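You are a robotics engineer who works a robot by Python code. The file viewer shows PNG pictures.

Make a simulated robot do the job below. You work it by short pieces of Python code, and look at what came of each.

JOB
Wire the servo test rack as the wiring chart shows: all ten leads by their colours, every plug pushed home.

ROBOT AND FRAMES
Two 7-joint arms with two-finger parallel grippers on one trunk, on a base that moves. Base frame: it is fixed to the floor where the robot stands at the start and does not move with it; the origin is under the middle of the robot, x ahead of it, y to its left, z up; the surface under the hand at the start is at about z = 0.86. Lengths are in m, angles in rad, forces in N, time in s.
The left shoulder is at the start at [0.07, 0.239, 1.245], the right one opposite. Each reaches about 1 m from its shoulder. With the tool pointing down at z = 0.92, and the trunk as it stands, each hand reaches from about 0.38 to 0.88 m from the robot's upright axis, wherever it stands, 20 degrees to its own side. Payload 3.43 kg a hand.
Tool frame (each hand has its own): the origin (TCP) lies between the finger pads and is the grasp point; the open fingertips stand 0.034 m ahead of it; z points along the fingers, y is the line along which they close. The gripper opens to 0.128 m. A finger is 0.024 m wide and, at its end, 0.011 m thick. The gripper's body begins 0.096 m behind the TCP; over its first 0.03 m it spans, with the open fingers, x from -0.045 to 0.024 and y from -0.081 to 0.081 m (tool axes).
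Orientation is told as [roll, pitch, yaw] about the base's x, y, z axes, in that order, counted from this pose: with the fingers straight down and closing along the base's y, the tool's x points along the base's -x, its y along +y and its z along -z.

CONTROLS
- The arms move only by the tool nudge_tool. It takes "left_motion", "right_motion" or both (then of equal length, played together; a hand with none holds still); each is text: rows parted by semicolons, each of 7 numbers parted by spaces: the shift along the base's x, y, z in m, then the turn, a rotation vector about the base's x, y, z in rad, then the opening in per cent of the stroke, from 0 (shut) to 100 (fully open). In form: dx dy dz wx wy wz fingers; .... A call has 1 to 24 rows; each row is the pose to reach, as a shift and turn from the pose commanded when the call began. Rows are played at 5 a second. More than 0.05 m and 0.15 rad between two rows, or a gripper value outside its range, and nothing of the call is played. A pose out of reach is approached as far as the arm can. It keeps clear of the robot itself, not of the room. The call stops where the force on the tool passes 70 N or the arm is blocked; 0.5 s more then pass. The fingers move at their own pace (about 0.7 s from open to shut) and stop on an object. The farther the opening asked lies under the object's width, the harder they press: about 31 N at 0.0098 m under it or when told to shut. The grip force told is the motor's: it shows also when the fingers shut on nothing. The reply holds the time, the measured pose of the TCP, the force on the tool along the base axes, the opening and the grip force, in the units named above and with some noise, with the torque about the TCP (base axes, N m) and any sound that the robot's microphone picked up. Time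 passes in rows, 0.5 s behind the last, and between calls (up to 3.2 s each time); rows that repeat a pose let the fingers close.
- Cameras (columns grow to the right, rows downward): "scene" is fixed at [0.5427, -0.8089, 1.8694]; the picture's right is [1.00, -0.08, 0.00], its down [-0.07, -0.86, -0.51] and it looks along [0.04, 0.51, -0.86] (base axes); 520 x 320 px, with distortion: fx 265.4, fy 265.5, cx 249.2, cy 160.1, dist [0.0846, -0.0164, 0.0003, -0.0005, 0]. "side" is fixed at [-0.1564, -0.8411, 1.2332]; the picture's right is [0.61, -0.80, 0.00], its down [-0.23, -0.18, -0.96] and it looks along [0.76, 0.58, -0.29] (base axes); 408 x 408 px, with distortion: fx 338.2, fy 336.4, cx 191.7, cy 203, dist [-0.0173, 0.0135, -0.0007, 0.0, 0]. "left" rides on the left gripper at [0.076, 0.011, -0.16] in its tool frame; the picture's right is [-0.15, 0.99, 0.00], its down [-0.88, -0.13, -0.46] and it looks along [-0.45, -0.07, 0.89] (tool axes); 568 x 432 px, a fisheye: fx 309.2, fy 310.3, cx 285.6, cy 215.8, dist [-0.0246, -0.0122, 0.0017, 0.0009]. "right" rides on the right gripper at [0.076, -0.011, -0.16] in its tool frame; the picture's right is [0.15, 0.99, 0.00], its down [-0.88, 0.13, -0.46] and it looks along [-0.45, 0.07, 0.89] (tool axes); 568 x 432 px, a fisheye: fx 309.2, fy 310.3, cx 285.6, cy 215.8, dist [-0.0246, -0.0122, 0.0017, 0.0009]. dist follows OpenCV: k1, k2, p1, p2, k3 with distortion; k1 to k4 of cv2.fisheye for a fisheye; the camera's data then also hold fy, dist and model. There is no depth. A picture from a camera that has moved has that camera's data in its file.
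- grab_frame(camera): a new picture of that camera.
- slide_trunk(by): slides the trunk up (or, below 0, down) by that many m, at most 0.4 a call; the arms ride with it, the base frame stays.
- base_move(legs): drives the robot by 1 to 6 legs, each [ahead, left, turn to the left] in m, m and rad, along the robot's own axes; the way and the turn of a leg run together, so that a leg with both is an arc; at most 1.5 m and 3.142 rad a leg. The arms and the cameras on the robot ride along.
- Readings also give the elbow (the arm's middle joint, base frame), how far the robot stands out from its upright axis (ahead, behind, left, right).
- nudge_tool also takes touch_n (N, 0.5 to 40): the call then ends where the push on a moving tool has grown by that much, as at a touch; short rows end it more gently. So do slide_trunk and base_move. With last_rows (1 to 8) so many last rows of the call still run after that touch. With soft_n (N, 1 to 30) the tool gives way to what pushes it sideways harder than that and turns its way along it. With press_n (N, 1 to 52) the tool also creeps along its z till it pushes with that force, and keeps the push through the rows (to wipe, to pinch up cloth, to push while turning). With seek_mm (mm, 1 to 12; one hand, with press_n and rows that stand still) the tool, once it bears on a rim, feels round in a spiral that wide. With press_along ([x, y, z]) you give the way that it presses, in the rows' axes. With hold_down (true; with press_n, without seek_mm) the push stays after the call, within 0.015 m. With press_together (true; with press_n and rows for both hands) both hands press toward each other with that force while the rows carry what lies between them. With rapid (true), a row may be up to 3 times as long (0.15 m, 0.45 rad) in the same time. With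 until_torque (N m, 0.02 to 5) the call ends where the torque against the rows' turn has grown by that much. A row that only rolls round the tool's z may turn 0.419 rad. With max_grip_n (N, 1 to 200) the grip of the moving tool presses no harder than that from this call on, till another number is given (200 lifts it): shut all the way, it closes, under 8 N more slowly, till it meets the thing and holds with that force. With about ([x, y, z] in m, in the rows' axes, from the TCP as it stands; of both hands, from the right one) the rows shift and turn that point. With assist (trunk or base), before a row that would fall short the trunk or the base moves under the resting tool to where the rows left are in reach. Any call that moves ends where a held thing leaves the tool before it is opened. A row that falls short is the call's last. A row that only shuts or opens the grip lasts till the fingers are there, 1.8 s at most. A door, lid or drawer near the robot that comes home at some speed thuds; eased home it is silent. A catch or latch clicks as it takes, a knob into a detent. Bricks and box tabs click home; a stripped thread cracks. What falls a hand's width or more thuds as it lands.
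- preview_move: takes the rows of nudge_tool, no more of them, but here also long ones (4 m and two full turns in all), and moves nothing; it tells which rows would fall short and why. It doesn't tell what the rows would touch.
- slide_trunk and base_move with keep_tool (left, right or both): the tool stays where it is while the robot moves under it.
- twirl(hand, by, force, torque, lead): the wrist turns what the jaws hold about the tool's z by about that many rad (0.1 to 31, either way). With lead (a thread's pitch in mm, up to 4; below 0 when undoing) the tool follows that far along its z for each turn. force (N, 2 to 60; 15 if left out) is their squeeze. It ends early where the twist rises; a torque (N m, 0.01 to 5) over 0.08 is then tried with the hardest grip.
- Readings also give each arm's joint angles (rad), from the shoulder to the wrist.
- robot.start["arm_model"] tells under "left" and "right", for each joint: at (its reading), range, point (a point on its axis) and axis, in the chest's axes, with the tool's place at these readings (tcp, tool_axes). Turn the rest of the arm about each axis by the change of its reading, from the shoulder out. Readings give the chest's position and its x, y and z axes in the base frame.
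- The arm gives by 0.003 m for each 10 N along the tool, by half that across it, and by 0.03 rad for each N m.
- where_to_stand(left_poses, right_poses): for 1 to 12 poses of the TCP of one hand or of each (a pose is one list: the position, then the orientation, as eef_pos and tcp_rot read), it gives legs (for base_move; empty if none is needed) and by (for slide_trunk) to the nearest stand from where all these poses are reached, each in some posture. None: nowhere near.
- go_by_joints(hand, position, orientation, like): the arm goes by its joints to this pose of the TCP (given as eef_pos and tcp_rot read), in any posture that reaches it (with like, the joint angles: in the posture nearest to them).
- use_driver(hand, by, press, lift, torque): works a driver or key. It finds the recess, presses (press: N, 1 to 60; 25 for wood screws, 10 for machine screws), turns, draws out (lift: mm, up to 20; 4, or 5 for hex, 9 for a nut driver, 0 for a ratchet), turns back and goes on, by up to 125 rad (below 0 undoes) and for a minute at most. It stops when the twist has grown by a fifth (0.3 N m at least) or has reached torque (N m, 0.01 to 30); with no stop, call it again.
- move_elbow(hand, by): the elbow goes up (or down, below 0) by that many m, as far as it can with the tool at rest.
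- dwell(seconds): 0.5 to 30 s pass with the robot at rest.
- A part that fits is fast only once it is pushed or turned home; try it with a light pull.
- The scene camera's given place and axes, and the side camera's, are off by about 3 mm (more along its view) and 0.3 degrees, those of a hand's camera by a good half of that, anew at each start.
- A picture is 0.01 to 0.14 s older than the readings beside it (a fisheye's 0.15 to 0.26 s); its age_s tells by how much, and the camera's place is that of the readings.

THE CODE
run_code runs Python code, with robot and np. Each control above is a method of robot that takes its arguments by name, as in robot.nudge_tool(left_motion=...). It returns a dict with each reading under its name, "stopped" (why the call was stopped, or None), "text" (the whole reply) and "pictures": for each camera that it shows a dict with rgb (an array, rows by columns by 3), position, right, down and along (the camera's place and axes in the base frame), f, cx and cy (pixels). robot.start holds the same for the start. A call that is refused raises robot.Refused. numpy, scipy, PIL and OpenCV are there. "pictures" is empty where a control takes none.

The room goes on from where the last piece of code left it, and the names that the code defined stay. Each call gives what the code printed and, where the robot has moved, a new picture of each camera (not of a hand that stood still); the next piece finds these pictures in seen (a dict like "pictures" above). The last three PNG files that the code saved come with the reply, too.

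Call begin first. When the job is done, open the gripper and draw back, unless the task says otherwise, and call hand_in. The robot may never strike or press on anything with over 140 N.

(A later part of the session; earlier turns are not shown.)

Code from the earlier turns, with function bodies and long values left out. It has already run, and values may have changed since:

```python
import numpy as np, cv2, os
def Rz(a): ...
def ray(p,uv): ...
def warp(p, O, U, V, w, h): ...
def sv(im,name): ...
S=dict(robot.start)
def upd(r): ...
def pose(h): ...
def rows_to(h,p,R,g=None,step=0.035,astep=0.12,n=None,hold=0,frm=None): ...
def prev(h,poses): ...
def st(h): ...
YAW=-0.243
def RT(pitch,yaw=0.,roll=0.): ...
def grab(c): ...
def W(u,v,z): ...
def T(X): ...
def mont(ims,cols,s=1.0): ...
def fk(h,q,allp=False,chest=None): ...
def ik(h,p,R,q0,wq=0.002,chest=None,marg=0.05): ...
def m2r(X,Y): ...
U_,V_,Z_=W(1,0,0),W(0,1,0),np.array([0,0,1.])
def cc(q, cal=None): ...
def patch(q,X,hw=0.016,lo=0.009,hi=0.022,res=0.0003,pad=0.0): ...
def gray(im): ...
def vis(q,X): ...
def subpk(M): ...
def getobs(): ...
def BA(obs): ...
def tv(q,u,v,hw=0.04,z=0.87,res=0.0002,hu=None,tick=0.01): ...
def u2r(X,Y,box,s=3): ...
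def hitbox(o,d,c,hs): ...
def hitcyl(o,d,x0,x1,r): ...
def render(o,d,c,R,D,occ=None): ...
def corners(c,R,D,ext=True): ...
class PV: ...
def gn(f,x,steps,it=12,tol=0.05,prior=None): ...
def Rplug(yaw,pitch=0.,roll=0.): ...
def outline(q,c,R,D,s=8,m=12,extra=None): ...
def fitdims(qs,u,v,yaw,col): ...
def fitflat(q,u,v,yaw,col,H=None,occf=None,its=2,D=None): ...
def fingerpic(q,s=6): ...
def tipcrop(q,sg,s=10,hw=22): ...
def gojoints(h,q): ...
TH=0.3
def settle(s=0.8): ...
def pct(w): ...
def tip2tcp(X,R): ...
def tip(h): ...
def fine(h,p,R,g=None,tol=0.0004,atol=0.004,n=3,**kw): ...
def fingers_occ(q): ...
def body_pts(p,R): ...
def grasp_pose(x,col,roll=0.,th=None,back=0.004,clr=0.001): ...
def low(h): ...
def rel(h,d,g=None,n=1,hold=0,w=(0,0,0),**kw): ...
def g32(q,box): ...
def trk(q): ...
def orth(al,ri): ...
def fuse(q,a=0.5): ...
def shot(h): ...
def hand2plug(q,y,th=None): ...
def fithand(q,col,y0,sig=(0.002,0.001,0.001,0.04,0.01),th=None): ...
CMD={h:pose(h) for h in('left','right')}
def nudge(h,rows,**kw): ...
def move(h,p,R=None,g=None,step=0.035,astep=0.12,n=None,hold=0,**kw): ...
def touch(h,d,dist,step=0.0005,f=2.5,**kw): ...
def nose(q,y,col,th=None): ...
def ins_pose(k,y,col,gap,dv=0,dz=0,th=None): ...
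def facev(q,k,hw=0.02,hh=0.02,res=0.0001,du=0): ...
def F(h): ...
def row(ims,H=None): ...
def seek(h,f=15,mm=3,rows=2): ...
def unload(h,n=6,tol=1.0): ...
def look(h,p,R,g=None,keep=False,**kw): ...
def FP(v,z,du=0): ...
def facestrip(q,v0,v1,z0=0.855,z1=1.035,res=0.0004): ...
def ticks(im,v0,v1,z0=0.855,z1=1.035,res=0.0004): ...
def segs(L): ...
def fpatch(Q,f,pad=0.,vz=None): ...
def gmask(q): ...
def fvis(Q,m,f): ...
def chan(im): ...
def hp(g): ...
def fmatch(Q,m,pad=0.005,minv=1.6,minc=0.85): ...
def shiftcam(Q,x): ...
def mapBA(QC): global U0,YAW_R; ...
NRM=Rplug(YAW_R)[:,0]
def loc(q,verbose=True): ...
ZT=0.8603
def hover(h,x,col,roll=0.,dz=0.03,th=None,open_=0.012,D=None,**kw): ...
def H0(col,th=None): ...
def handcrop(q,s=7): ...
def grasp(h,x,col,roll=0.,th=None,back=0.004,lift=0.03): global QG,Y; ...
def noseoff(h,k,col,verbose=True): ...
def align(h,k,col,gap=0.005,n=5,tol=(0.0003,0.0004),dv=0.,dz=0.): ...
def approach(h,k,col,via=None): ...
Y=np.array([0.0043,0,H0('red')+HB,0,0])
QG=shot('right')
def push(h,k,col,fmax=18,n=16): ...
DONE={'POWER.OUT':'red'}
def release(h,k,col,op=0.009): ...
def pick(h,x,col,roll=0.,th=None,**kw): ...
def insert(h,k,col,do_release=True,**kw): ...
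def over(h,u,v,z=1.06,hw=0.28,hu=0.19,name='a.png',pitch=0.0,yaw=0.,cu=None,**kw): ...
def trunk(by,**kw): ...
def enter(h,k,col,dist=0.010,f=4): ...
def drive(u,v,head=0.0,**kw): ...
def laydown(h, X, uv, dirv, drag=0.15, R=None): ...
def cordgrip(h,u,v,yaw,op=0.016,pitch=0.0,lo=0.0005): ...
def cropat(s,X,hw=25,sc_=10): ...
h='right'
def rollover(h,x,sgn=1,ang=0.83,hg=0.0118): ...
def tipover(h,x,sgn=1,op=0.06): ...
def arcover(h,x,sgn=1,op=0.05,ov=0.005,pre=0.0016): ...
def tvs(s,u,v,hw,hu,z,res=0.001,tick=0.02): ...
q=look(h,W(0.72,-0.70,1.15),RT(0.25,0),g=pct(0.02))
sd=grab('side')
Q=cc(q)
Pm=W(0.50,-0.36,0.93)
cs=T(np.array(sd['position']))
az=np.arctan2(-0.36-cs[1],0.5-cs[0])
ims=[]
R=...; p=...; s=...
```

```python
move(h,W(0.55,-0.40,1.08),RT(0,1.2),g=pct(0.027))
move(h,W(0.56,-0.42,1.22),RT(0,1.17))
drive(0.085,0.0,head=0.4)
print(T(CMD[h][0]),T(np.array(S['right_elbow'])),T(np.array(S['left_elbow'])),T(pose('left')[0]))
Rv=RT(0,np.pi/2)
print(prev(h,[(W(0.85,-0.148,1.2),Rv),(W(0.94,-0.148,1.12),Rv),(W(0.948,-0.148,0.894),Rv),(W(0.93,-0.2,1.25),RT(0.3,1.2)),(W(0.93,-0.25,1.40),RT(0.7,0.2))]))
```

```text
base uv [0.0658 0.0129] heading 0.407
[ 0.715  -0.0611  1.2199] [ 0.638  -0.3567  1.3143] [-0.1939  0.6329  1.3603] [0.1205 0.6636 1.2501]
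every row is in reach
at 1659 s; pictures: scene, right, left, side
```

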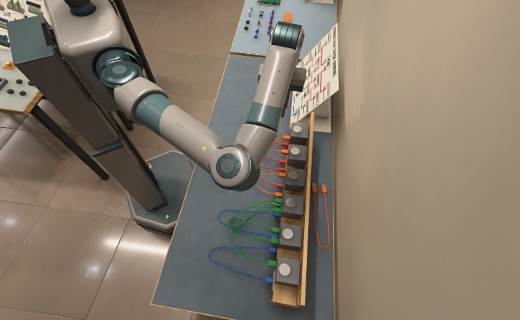

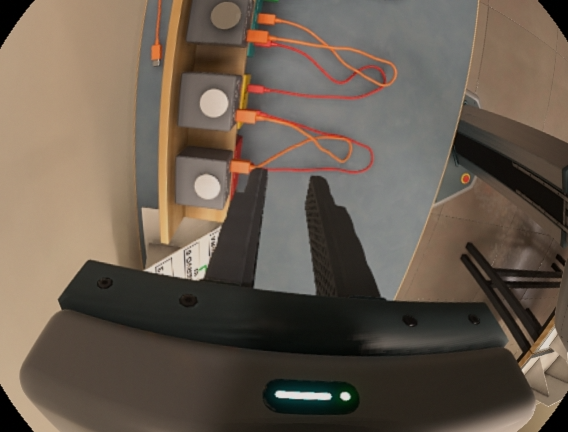

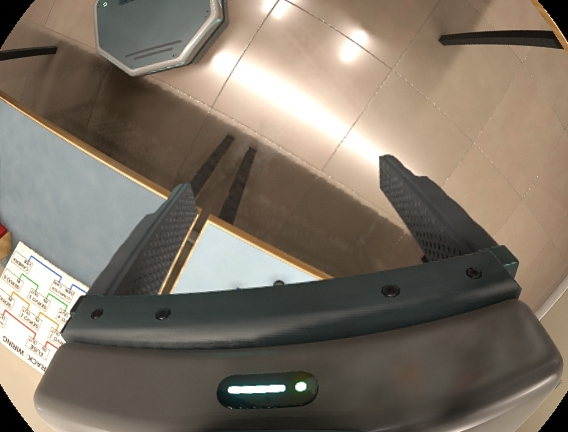

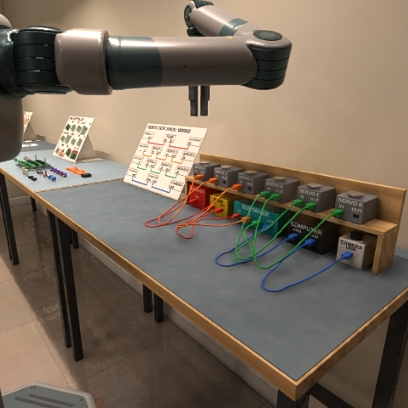

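```python
move(h,W(0.85,-0.148,1.2),Rv,step=0.02)
q1=look(h,W(0.93,-0.148,1.12),Rv,step=0.015); print(F(h),T(np.array(S['right_elbow'])))
q2=look(h,W(0.87,-0.148,1.12),Rv,step=0.015)
sv(row([tv(q1,0.94,-0.25,0.2,z=0.866,res=0.0005,hu=0.12,tick=0.02),tv(q1,0.92,-0.22,0.08,z=1.045,res=0.0003,hu=0.09,tick=0.01),tv(q2,0.92,-0.22,0.08,z=1.045,res=0.0003,hu=0.09,tick=0.01)]),'a.png')
sv(cv2.resize(q1['rgb'],None,fx=2.2,fy=2.2,interpolation=cv2.INTER_CUBIC),'b.png')
```

```text
[-0.1  0.  -0.1] [ 0.6527 -0.3308  1.2793]
at 1667 s; pictures: scene, right, side, a.png, b.png
```

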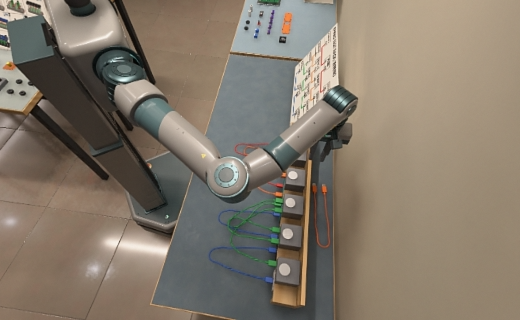

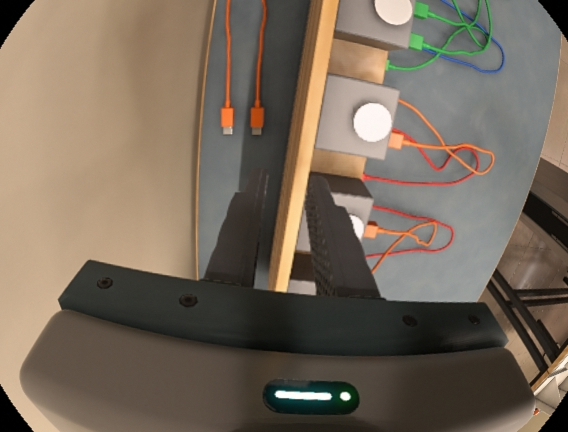

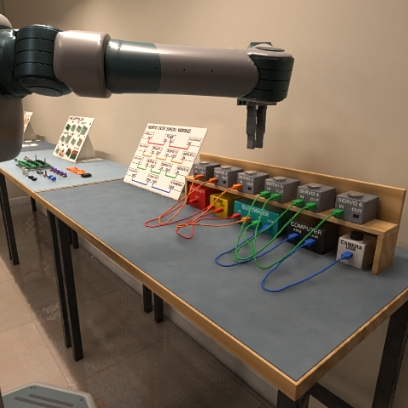

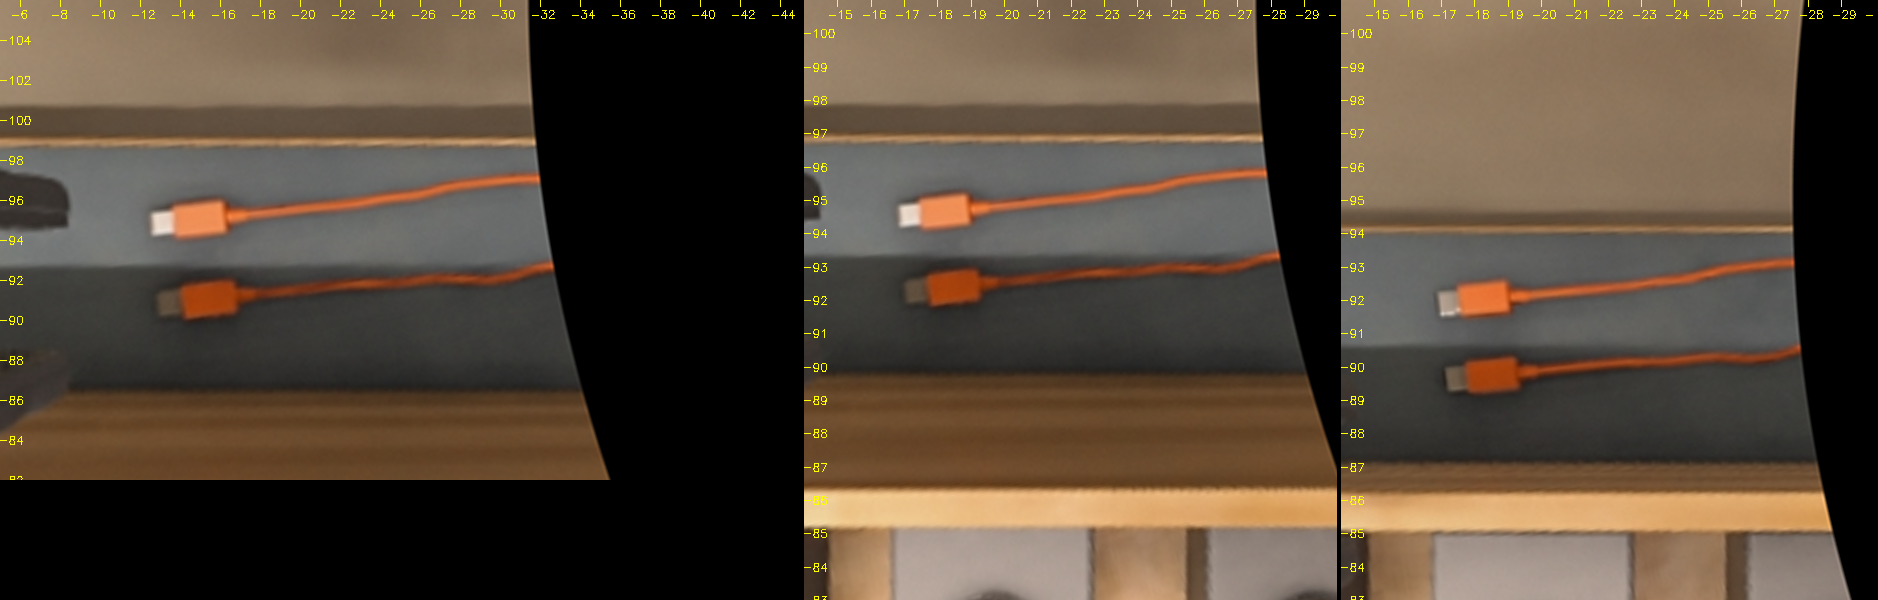

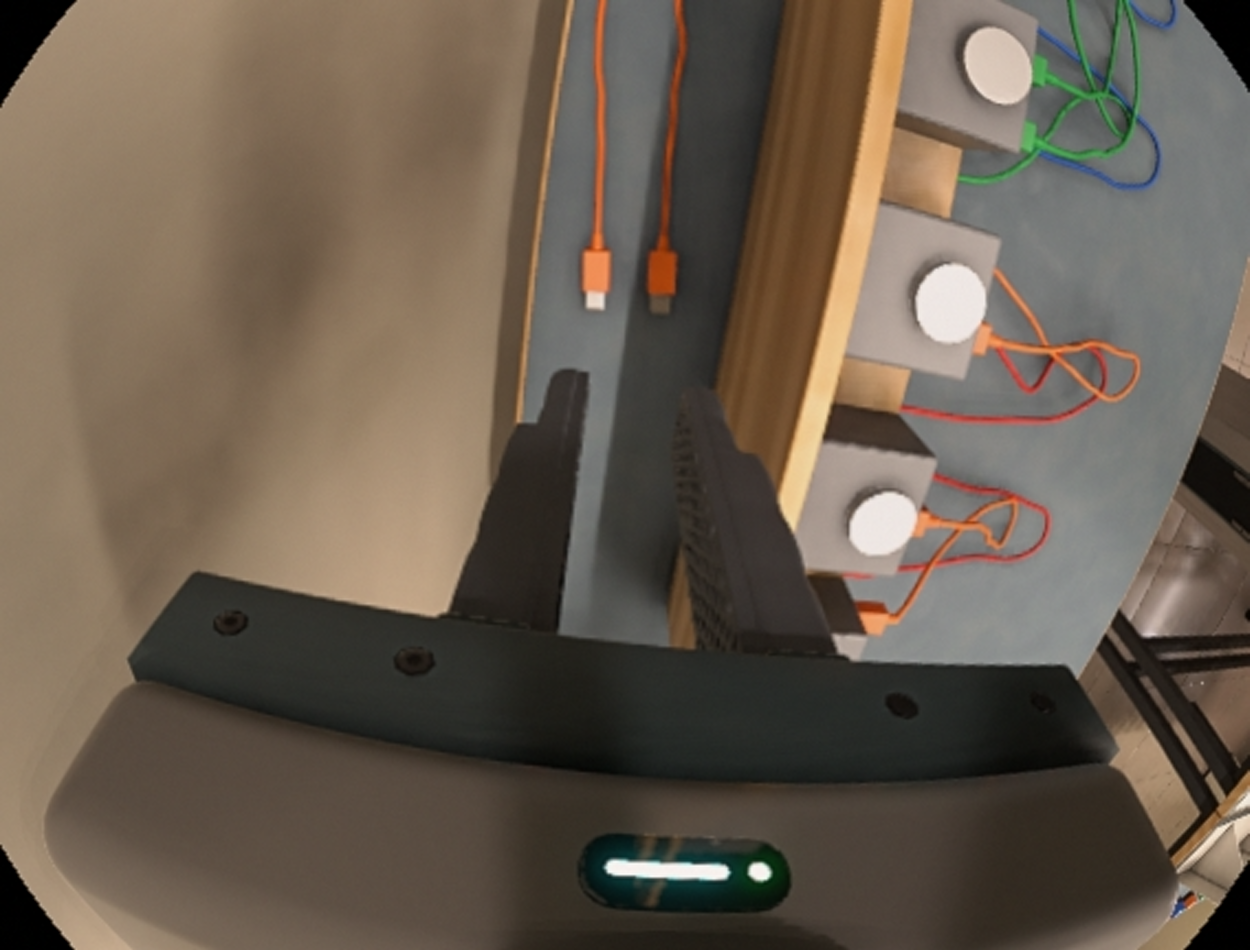

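```python
Rg=RT(0,1.60,-0.045); print('up axis',T(-Rg[:,2]))
def tipat(u,v,z): return tip2tcp(W(u,v,z),Rg)
move(h,tipat(0.94,-0.149,1.09),Rg,step=0.015)
r=move(h,tipat(0.948,-0.149,0.96),Rg,step=0.008,touch_n=6); print(r['stopped'],F(h),T(np.array(S['right_elbow'])))
if not r['stopped']:
    r=move(h,tipat(0.949,-0.149,0.905),Rg,step=0.005,touch_n=5); print(r['stopped'],F(h),T(np.array(S['right_elbow'])))
settle(0.8); q=shot(h); q['open']=False
x,e,im=fitflat(q,0.951,-0.149,1.64,'orange',occf=fingers_occ(q)); print(x,e)
sv(im,'a.png')
```

```text
up axis [-0.045  -0.0013  0.999 ]
None [ 0.2 -0.2  0.2] [ 0.6447 -0.3321  1.2367]
None [ 0.2 -0.2  0.2] [ 0.6461 -0.3256  1.2192]
[ 0.9497 -0.151   1.6788] 4.119873096606441
at 1678 s; pictures: scene, right, side, a.png
```

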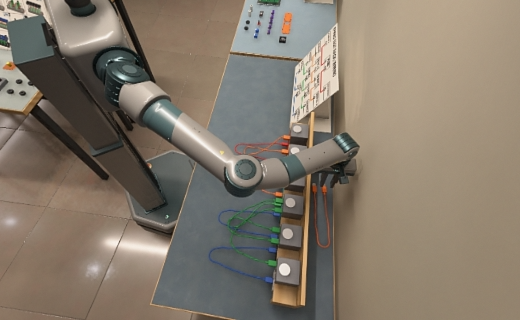

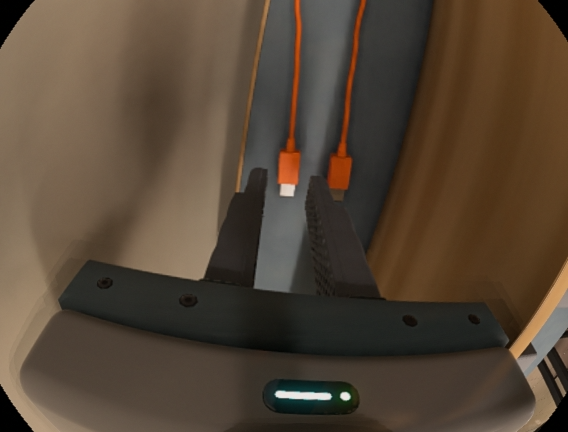

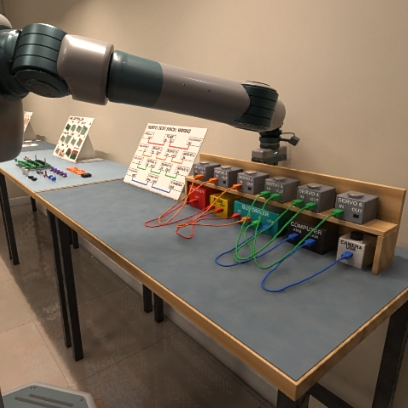

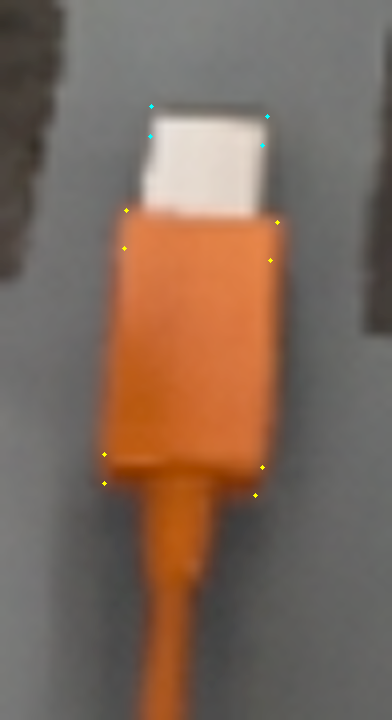

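```python
Rg=RT(0,1.63,-0.045)
r=move(h,tipat(0.9497,-0.152,ZT+0.008),Rg,step=0.004,touch_n=4); print(r['stopped'],F(h),low(h))
assert not r['stopped']
r=touch(h,[0,0,-1],0.011,f=2.5); print('touch',r['stopped'] is not None,low(h))
assert abs(low(h)-ZT)<0.003
rel(h,[0,0,0.0005],g=0,hold=4); print(S[h+'_gripper_width'],F(h))
assert abs(S[h+'_gripper_width']-0.015)<0.002
q0=shot(h)
r=move(h,tipat(0.947,-0.165,0.93),Rg,step=0.006,touch_n=6); print(r['stopped'],F(h))
r=move(h,tipat(0.942,-0.22,1.06),Rg,step=0.008,touch_n=6); print(r['stopped'],F(h))
sv(handcrop(q0),'a.png')
```

```text
None [-0.2  0.1 -0.3] 0.8667230502852997
touch True 0.8595012194336316
0.015 [-0.2  0.6  0.3]
None [-0.2  0.6  0.3]
None [-0.2  0.6  0.3]
at 1695 s; pictures: scene, right, side, a.png
```

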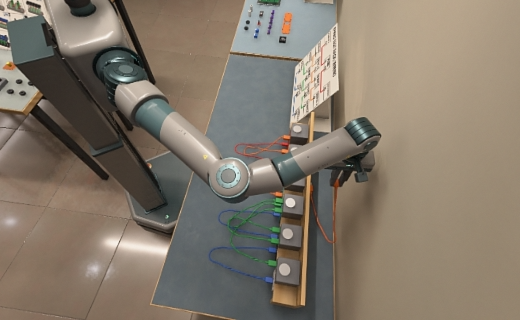

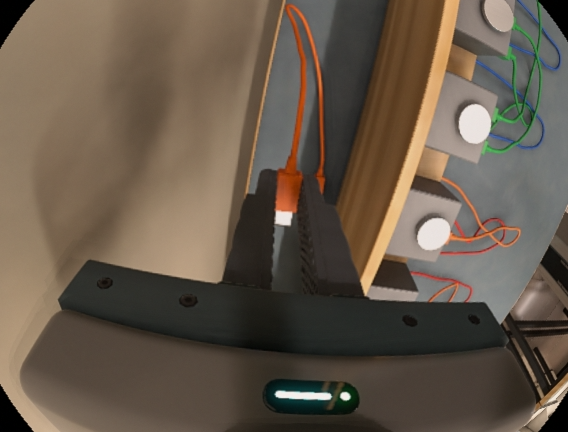

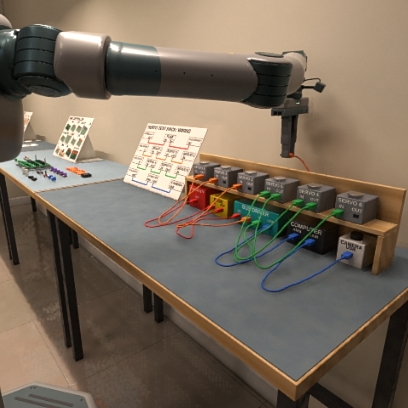

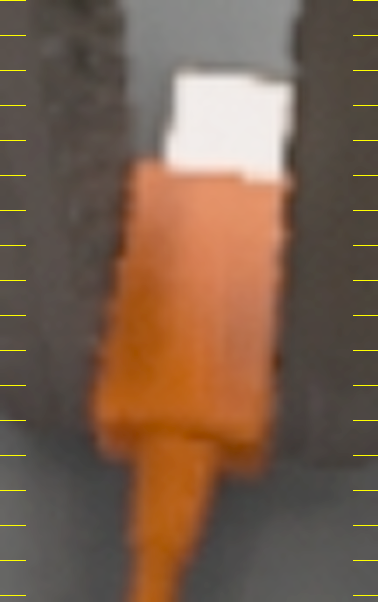

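```python
Ra=RT(0.3,1.2); Rb=RT(0.5,0.8)
print(prev(h,[(W(0.925,-0.2,1.25),Ra),(W(0.925,-0.17,1.41),Rb),(W(0.75,-0.17,1.41),RT(0.5,0.3)),(W(0.6,-0.05,1.41),RT(0.5,0.3))]))
print(S['trunk travel left (down, up)'])
r=move(h,W(0.925,-0.2,1.25),Ra,step=0.008,astep=0.05); print(r['stopped'],F(h))
```

```text
every row is in reach
[-0.783, 0.157]
None [-0.2  0.6  0.3]
at 1700 s; pictures: scene, right, side
```

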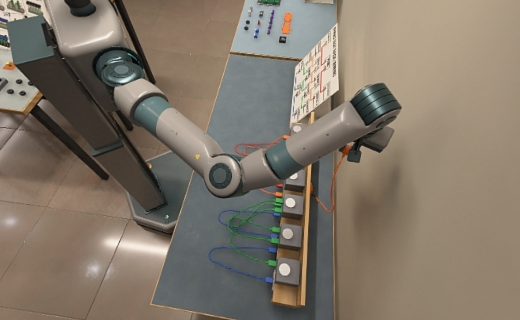

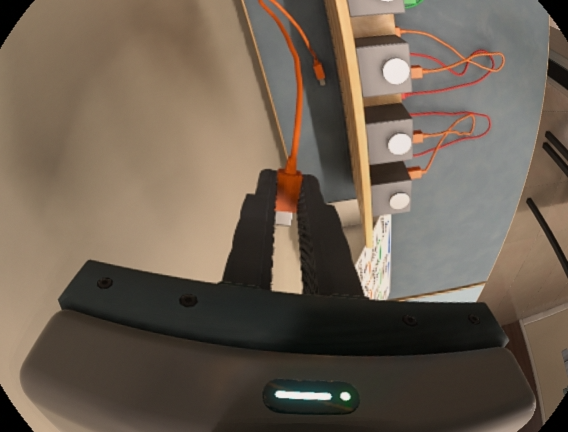

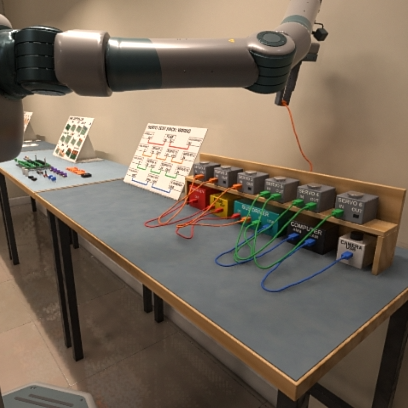

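```python
r=move(h,W(0.93,-0.15,1.33),RT(0.4,1.0),step=0.006,astep=0.05)
r=move(h,W(0.93,-0.15,1.43),Rb,step=0.006,astep=0.05,hold=2); print(r['stopped'],F(h))
trunk(0.07); trunk(0.075); settle(2)
print(T(CMD[h][0]),S['trunk travel left (down, up)'])
s1=grab('side'); s2=grab('scene')
Xh=T(CMD[h][0])+np.array([-0.03,-0.03,-0.47])
sv(row([cropat(s1,W(*Xh),hw=35,sc_=8),cropat(s2,W(*Xh),hw=35,sc_=8)]),'a.png')
```

```text
None [-0.  -0.1 -0.2]
[ 0.9302 -0.1519  1.5747] [-0.928, 0.012]
crop origin [235 108]
crop origin [291 130]
at 1714 s; pictures: scene, right, left, side, a.png
```

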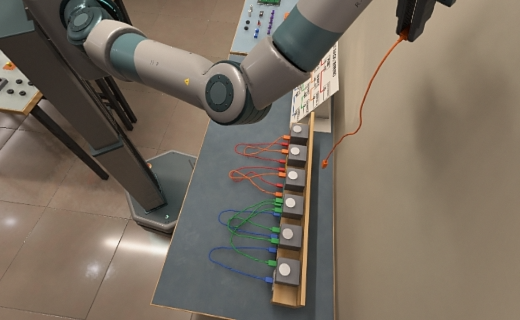

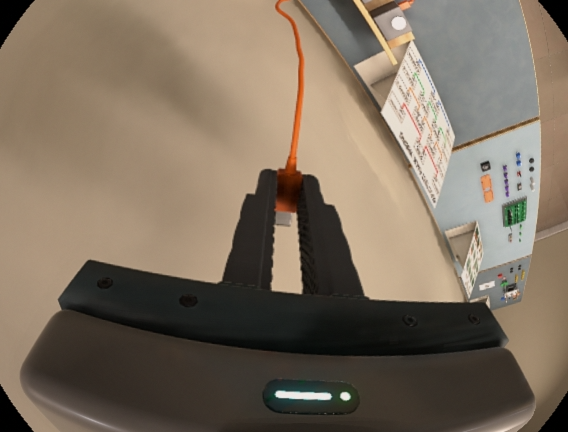

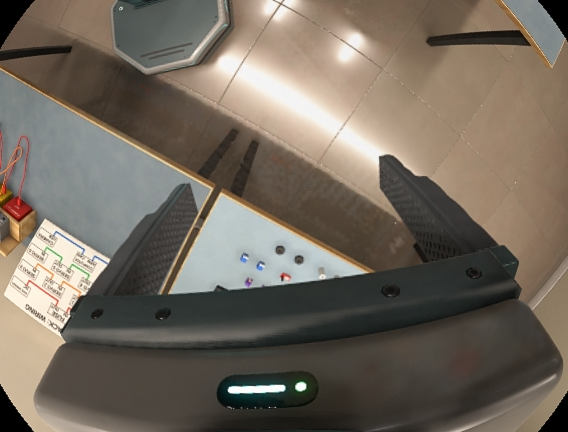

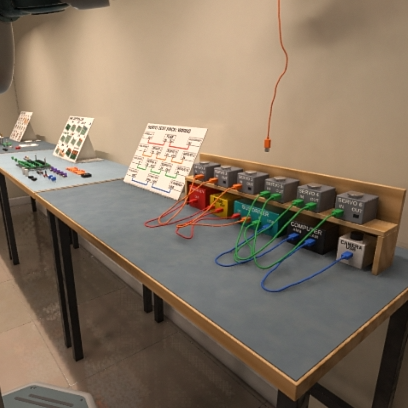

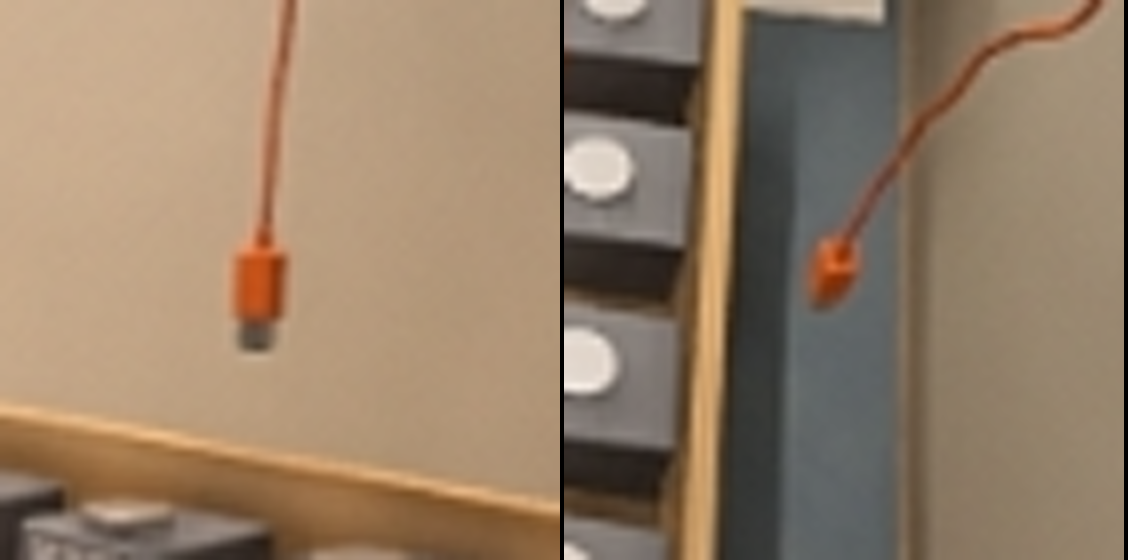

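```python
z=CMD[h][0][2]
move(h,W(0.78,-0.13,z),RT(0.5,0.6),step=0.007,astep=0.05)
move(h,W(0.64,-0.02,z),RT(0.5,0.2),step=0.008,astep=0.05,hold=2); settle(1.5)
print(T(CMD[h][0]),T(np.array(S['right_elbow'])))
```

```text
[ 0.6401 -0.0196  1.575 ] [ 0.5945 -0.3371  1.6359]
at 1728 s; pictures: scene, right, side
```

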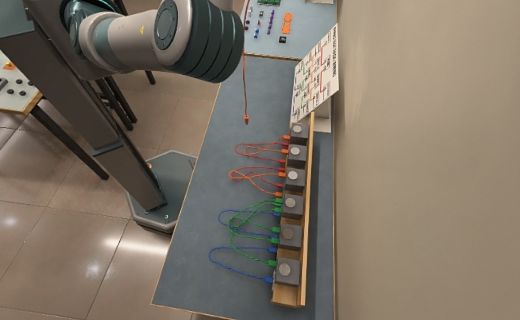

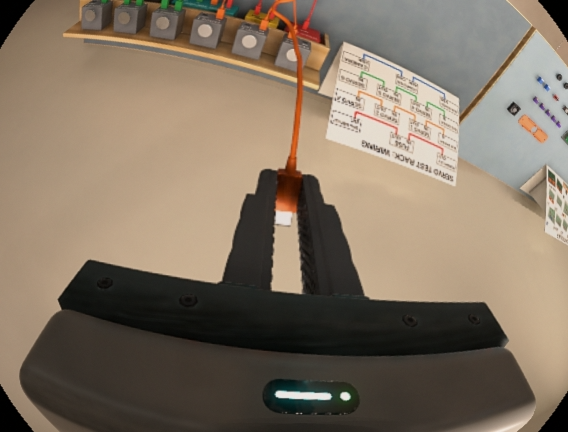

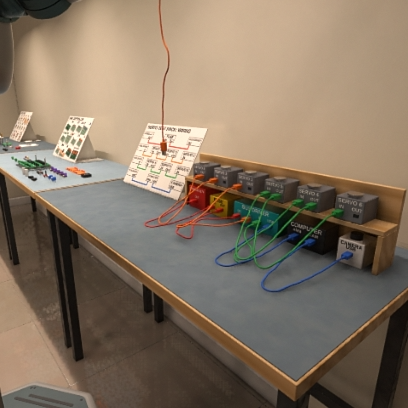

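```python
drive(0.01,0.05,head=0.0)
drive(0.0,0.42,head=0.0)
print(T(CMD[h][0]))
z=CMD[h][0][2]
R1=RT(0.5,-1.2)
print(prev(h,[(W(0.53,0.3,z-0.1),RT(0.5,-0.5)),(W(0.52,0.46,z-0.1),R1),(W(0.56,0.3,z-0.15),R1),(W(0.6,0.2,1.12+0.145),RT(0.3,-1.2)),(W(0.61,0.12,0.9+0.145),RT(0,-1.2,-0.045))]))
```

```text
base uv [0.0225 0.0588] heading -0.002
base uv [0.0056 0.4253] heading -0.001
[0.511  0.1684 1.5757]
every row is in reach
at 1737 s; pictures: scene, right, left, side
```

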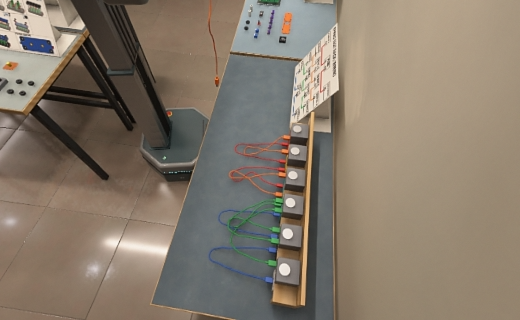

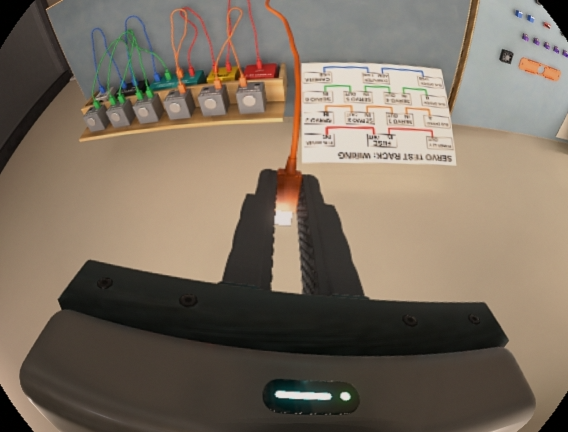

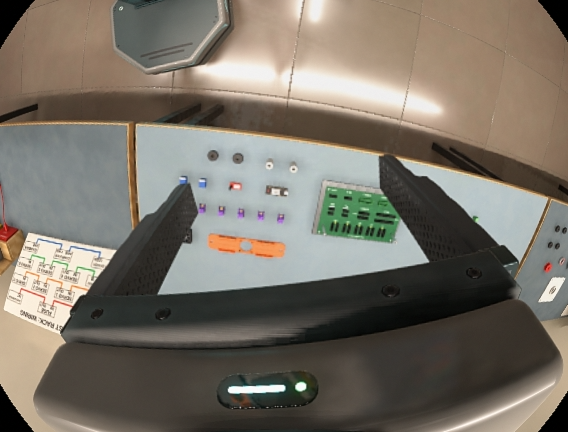

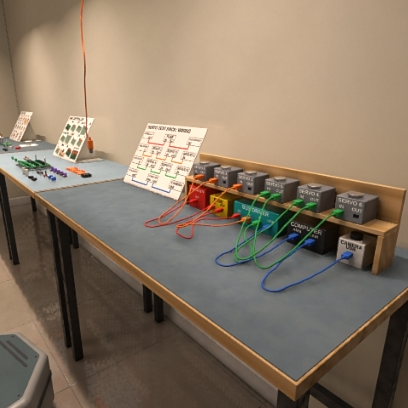

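```python
move(h,W(0.53,0.3,z-0.1),RT(0.5,-0.5),step=0.008,astep=0.05)
move(h,W(0.535,0.45,z-0.11),R1,step=0.007,astep=0.05,hold=2); settle(3)
s1=grab('side'); s2=grab('scene')
Xh=T(CMD[h][0])+np.array([-0.012,0.03,-0.472]); print(Xh)
sv(row([cropat(s1,W(*Xh)),cropat(s2,W(*Xh))]),'a.png')
```

```text
[0.5233 0.4798 0.9934]
crop origin [ 50 137]
crop origin [223  26]
at 1755 s; pictures: scene, right, side, a.png
```

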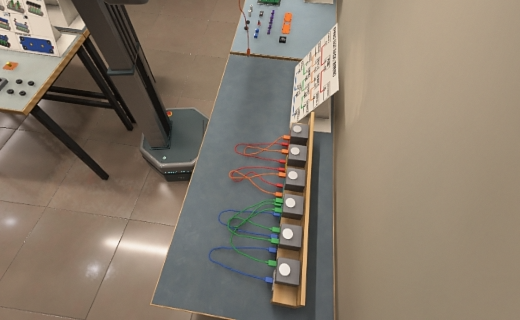

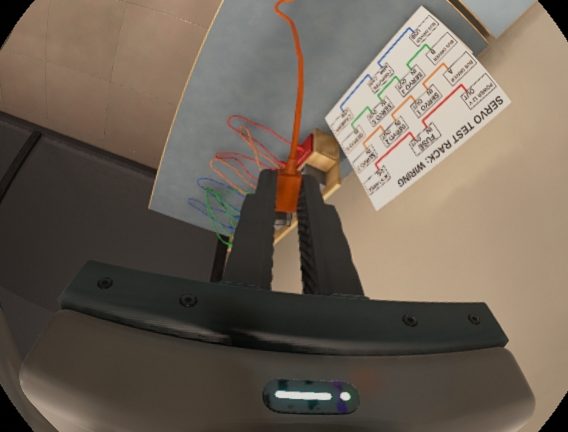

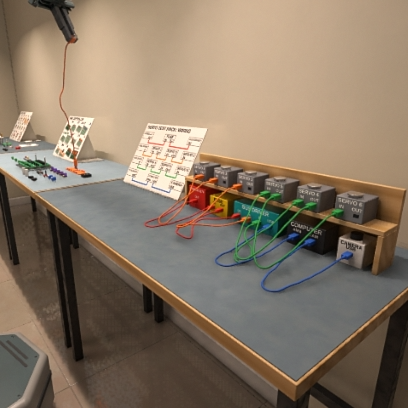

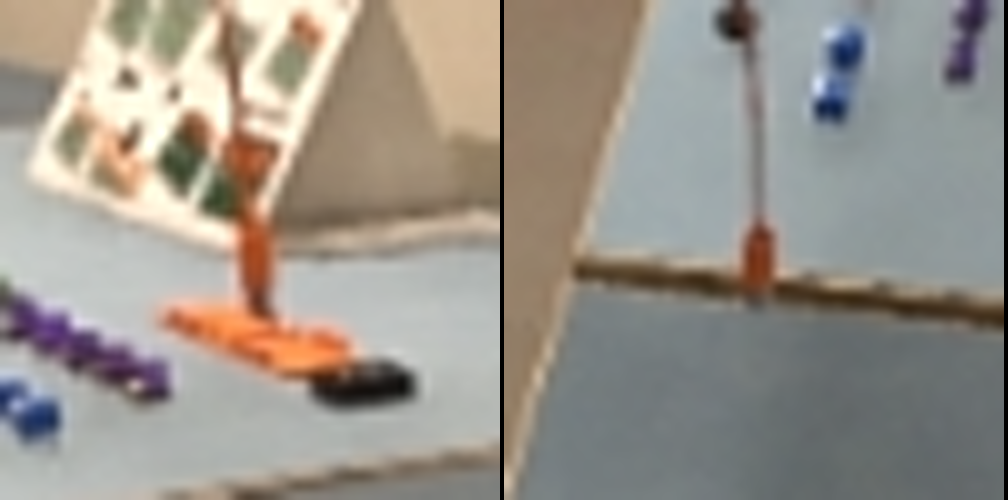

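```python
dz=laydown(h,Xh,(0.52,0.48),(0.2,-0.98),drag=0.17); print(dz)
trunk(-(0.145-dz)); print(T(CMD[h][0]))
move(h,W(0.59,0.20,1.15),RT(0.3,-1.2),step=0.009,astep=0.05)
move(h,W(0.605,0.14,1.02),RT(0.1,-1.15,-0.02),step=0.009,astep=0.05)
Rp_=RT(0,-1.1,0.0)
move(h,tip2tcp(W(0.615,0.125,ZT+0.025),Rp_),Rp_,step=0.009,astep=0.05)
move(h,tip2tcp(W(0.615,0.125,ZT+0.006),Rp_),Rp_,step=0.005,hold=1)
r=touch(h,[0,0,-1],0.011,f=2.0); print(r['stopped'] is not None,low(h))
rel(h,[0,0,0.0005],g=pct(0.03),hold=4); rel(h,[0,0,0.06],n=4)
q=over(h,0.62,0.27,z=1.06,hw=0.28,hu=0.14,cu=0.58)
```

```text
0.10941999999999996
[0.5667 0.2834 1.2709]
True 0.8609725840122887
at 1790 s; pictures: scene, right, left, side, a.png
```

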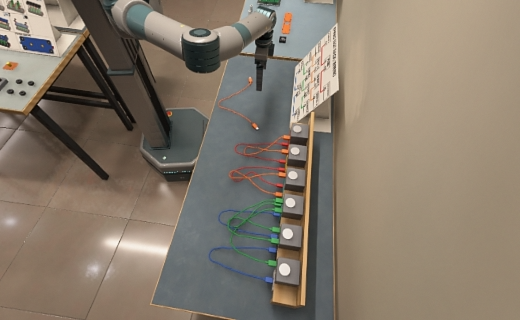

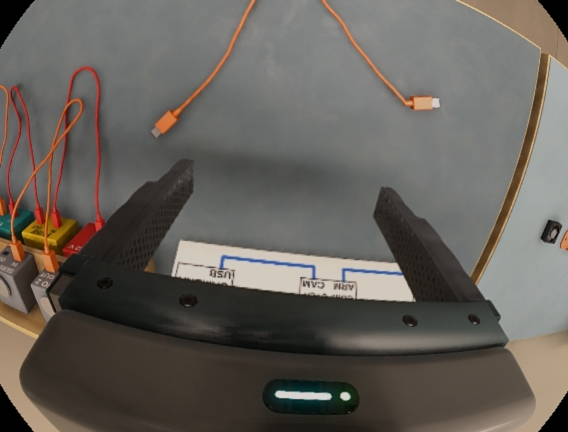

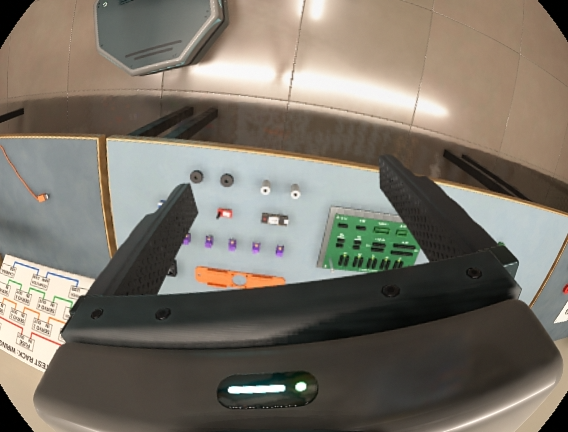

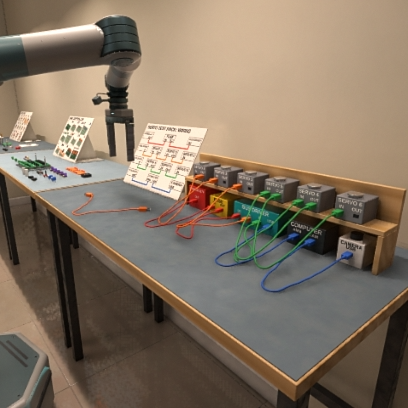

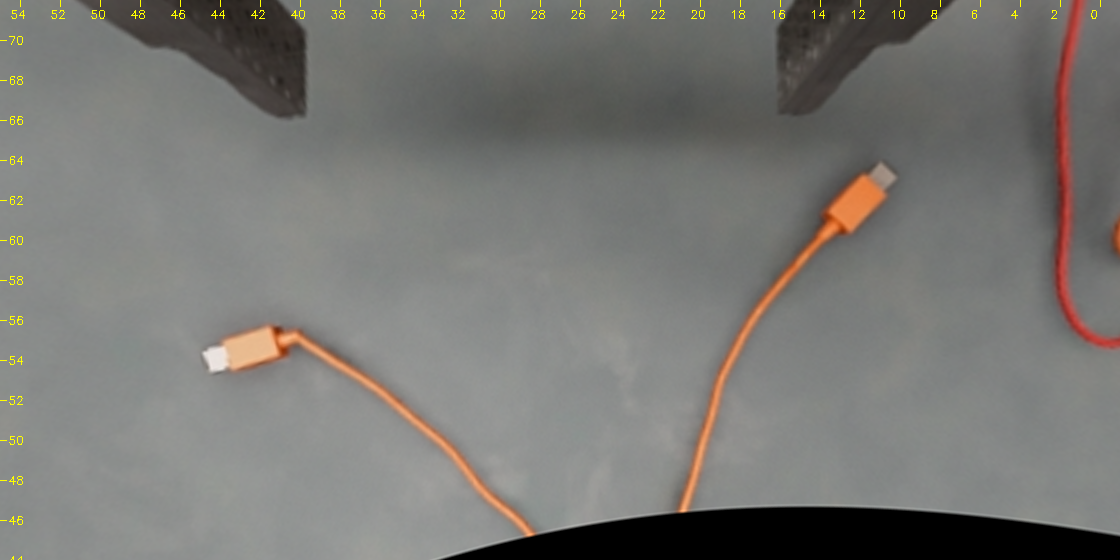

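```python
col='orange'; k='S2.IN'
drive(0.0,0.28)
move(h,W(0.61,0.13,1.0),RT(TH,-0.75),g=pct(0.027))
im=pick(h,[0.618,0.122,-0.75],col); sv(im,'a.png'); Y[2]+=0.0002
move(h,W(0.64,0.09,1.0),RT(TH,-0.4),step=0.012)
move(h,W(0.68,0.04,1.05),RT(TH,0),step=0.012)
approach(h,k,col)
e,Q=align(h,k,col,tol=(0.0004,0.0005))
sv(row([handcrop(QG),handcrop(Q)]),'b.png')
```

```text
base uv [-0.0053  0.2791] heading -0.007
plug [ 0.6187  0.125  -0.7706] rms 2.4 shift [ 0.0007  0.003  -0.0206]
plug [ 0.6176  0.1251 -0.773 ] rms 3.2 shift [-0.0012  0.0002 -0.0024]
touch: True low 0.8604
width 0.0148 F [ 0.3 -0.3  1.9] low 0.8603
on table [0.0049 0.     0.002  0.     0.0074] rms 2.3
loc n=18 rms=0.10 tip shift mm [ 0.4 -0.3 -0.8] sd [0.2  0.09 0.15]
  nose mm [-12.52   0.17  -0.31] ang [ 0.002 -0.001  0.   ] F [ 0.   0.  -0.1]
loc n=16 rms=0.08 tip shift mm [-0.4  0.3 -0.1] sd [0.2  0.09 0.15]
  nose mm [-4.93  0.17 -0.31] ang [ 0.001 -0.002  0.   ] F [-0.   0.1 -0.1]
at 1818 s; pictures: scene, right, left, side, a.png, b.png
```

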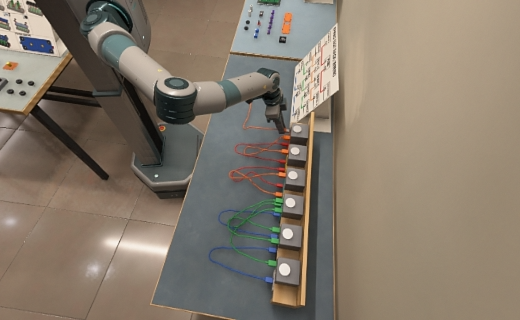

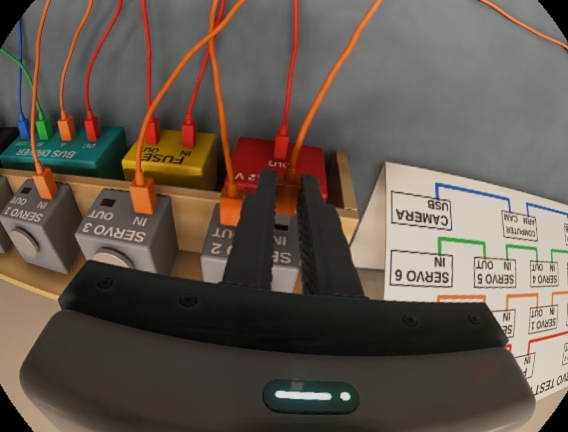

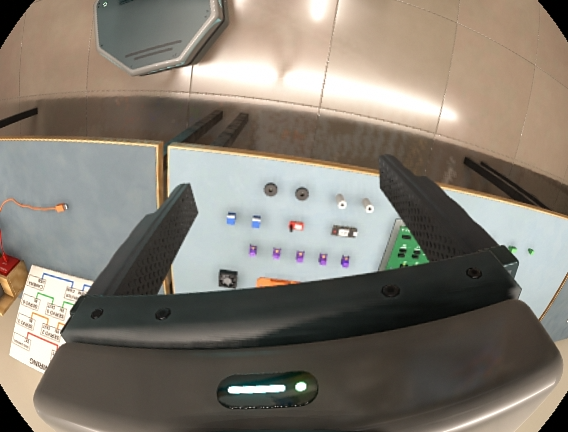

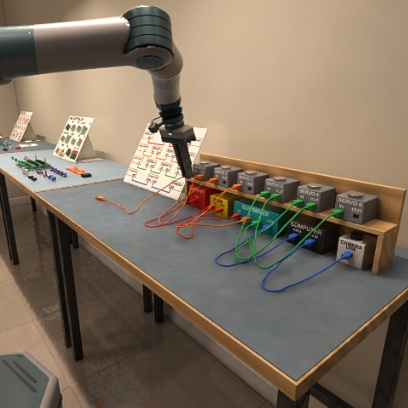

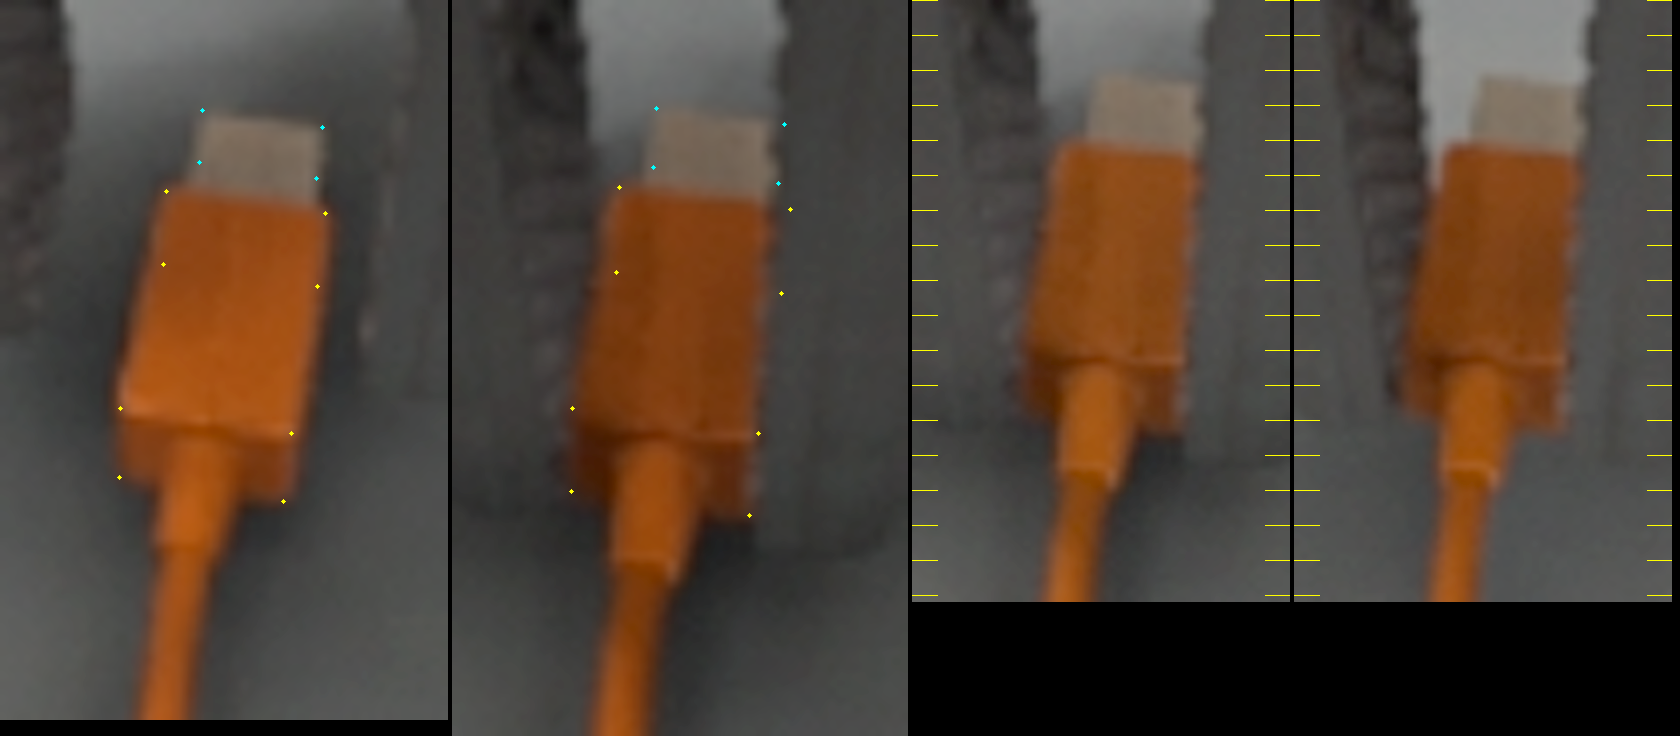

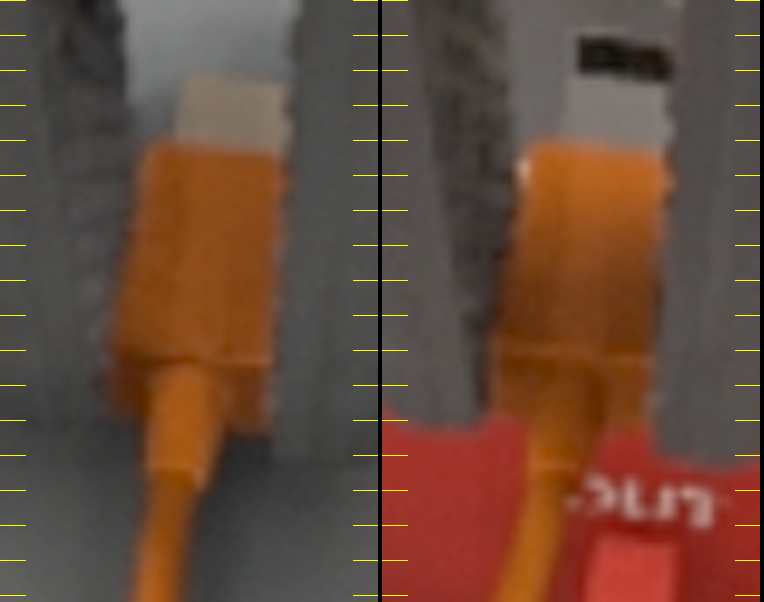

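```python
sv(insert(h,k,col,tol=(0.0004,0.0005)),'b.png')
if k in DONE:
    rel(h,0.03*Z_-0.04*NRM,n=3)
    move(h,W(0.62,0.12,1.08),RT(0.1,0))
    q=over(h,0.59,0.29,z=1.02,hw=0.2,hu=0.12,cu=0.56)
```

```text
loc n=16 rms=0.09 tip shift mm [-0.4  0.3 -0.1] sd [0.21 0.09 0.16]
  nose mm [-4.98  0.18 -0.3 ] ang [ 0.001 -0.002  0.   ] F [-0.1  0.1  0.2]
enter stopped: False None
loc n=17 rms=0.09 tip shift mm [ 0.  -0.7  0.6] sd [0.15 0.07 0.13]
  nose mm [ 3.56 -0.1  -0.5 ] ang [ 0.     0.003 -0.002] F [-4.  -0.9 -0.5]
  push 0 [5.8 0.8 0.4] [-3.5 -0.1 -0.8]
  push 1 [6.3 0.8 0.6] [-4.9 -0.4 -0.7]
  push 2 [ 6.2  1.1 -0.6] [-6.9 -0.8 -0.7]
  push 3 [ 8.2  0.7 -0.7] [-9.  -0.9  0.2]
  push 4 [ 9.4 -0.1  0.2] [-9.9 -1.3  0.4]
>> heard: snap
  push 5 [11.9 -0.5  0.4] [-8.6 -0.9 -0.1]
  push 6 [12.4 -0.5  0.4] [-9.7 -1.1  0.2]
  push 7 [11.3 -0.5 -1. ] [-11.9  -1.2   0.7]
  push 8 [11.3 -0.5 -0.9] [-14.8   0.    0.7]
loc n=14 rms=0.10 tip shift mm [ 1.   0.1 -0.2] sd [0.19 0.09 0.15]
  nose mm [12.23 -0.06 -0.39] ang [-0.     0.013 -0.001] F [-14.8   0.    0.7]
loc n=16 rms=0.09 tip shift mm [ 0.4 -0.3 -1.1] sd [0.12 0.06 0.1 ]
  nose mm [12.1  -0.07 -0.28] ang [ 0.001 -0.004 -0.002] F [-0.1 -0.3 -0.1]
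  pull [ 4.  -0.9 -0.4] gave 0.01 mm
  rest [-2.   0.4 -0.3]
  open 0.0238 [-0.4  0.   0.1]
at 1850 s; pictures: scene, right, side, b.png, a.png
```

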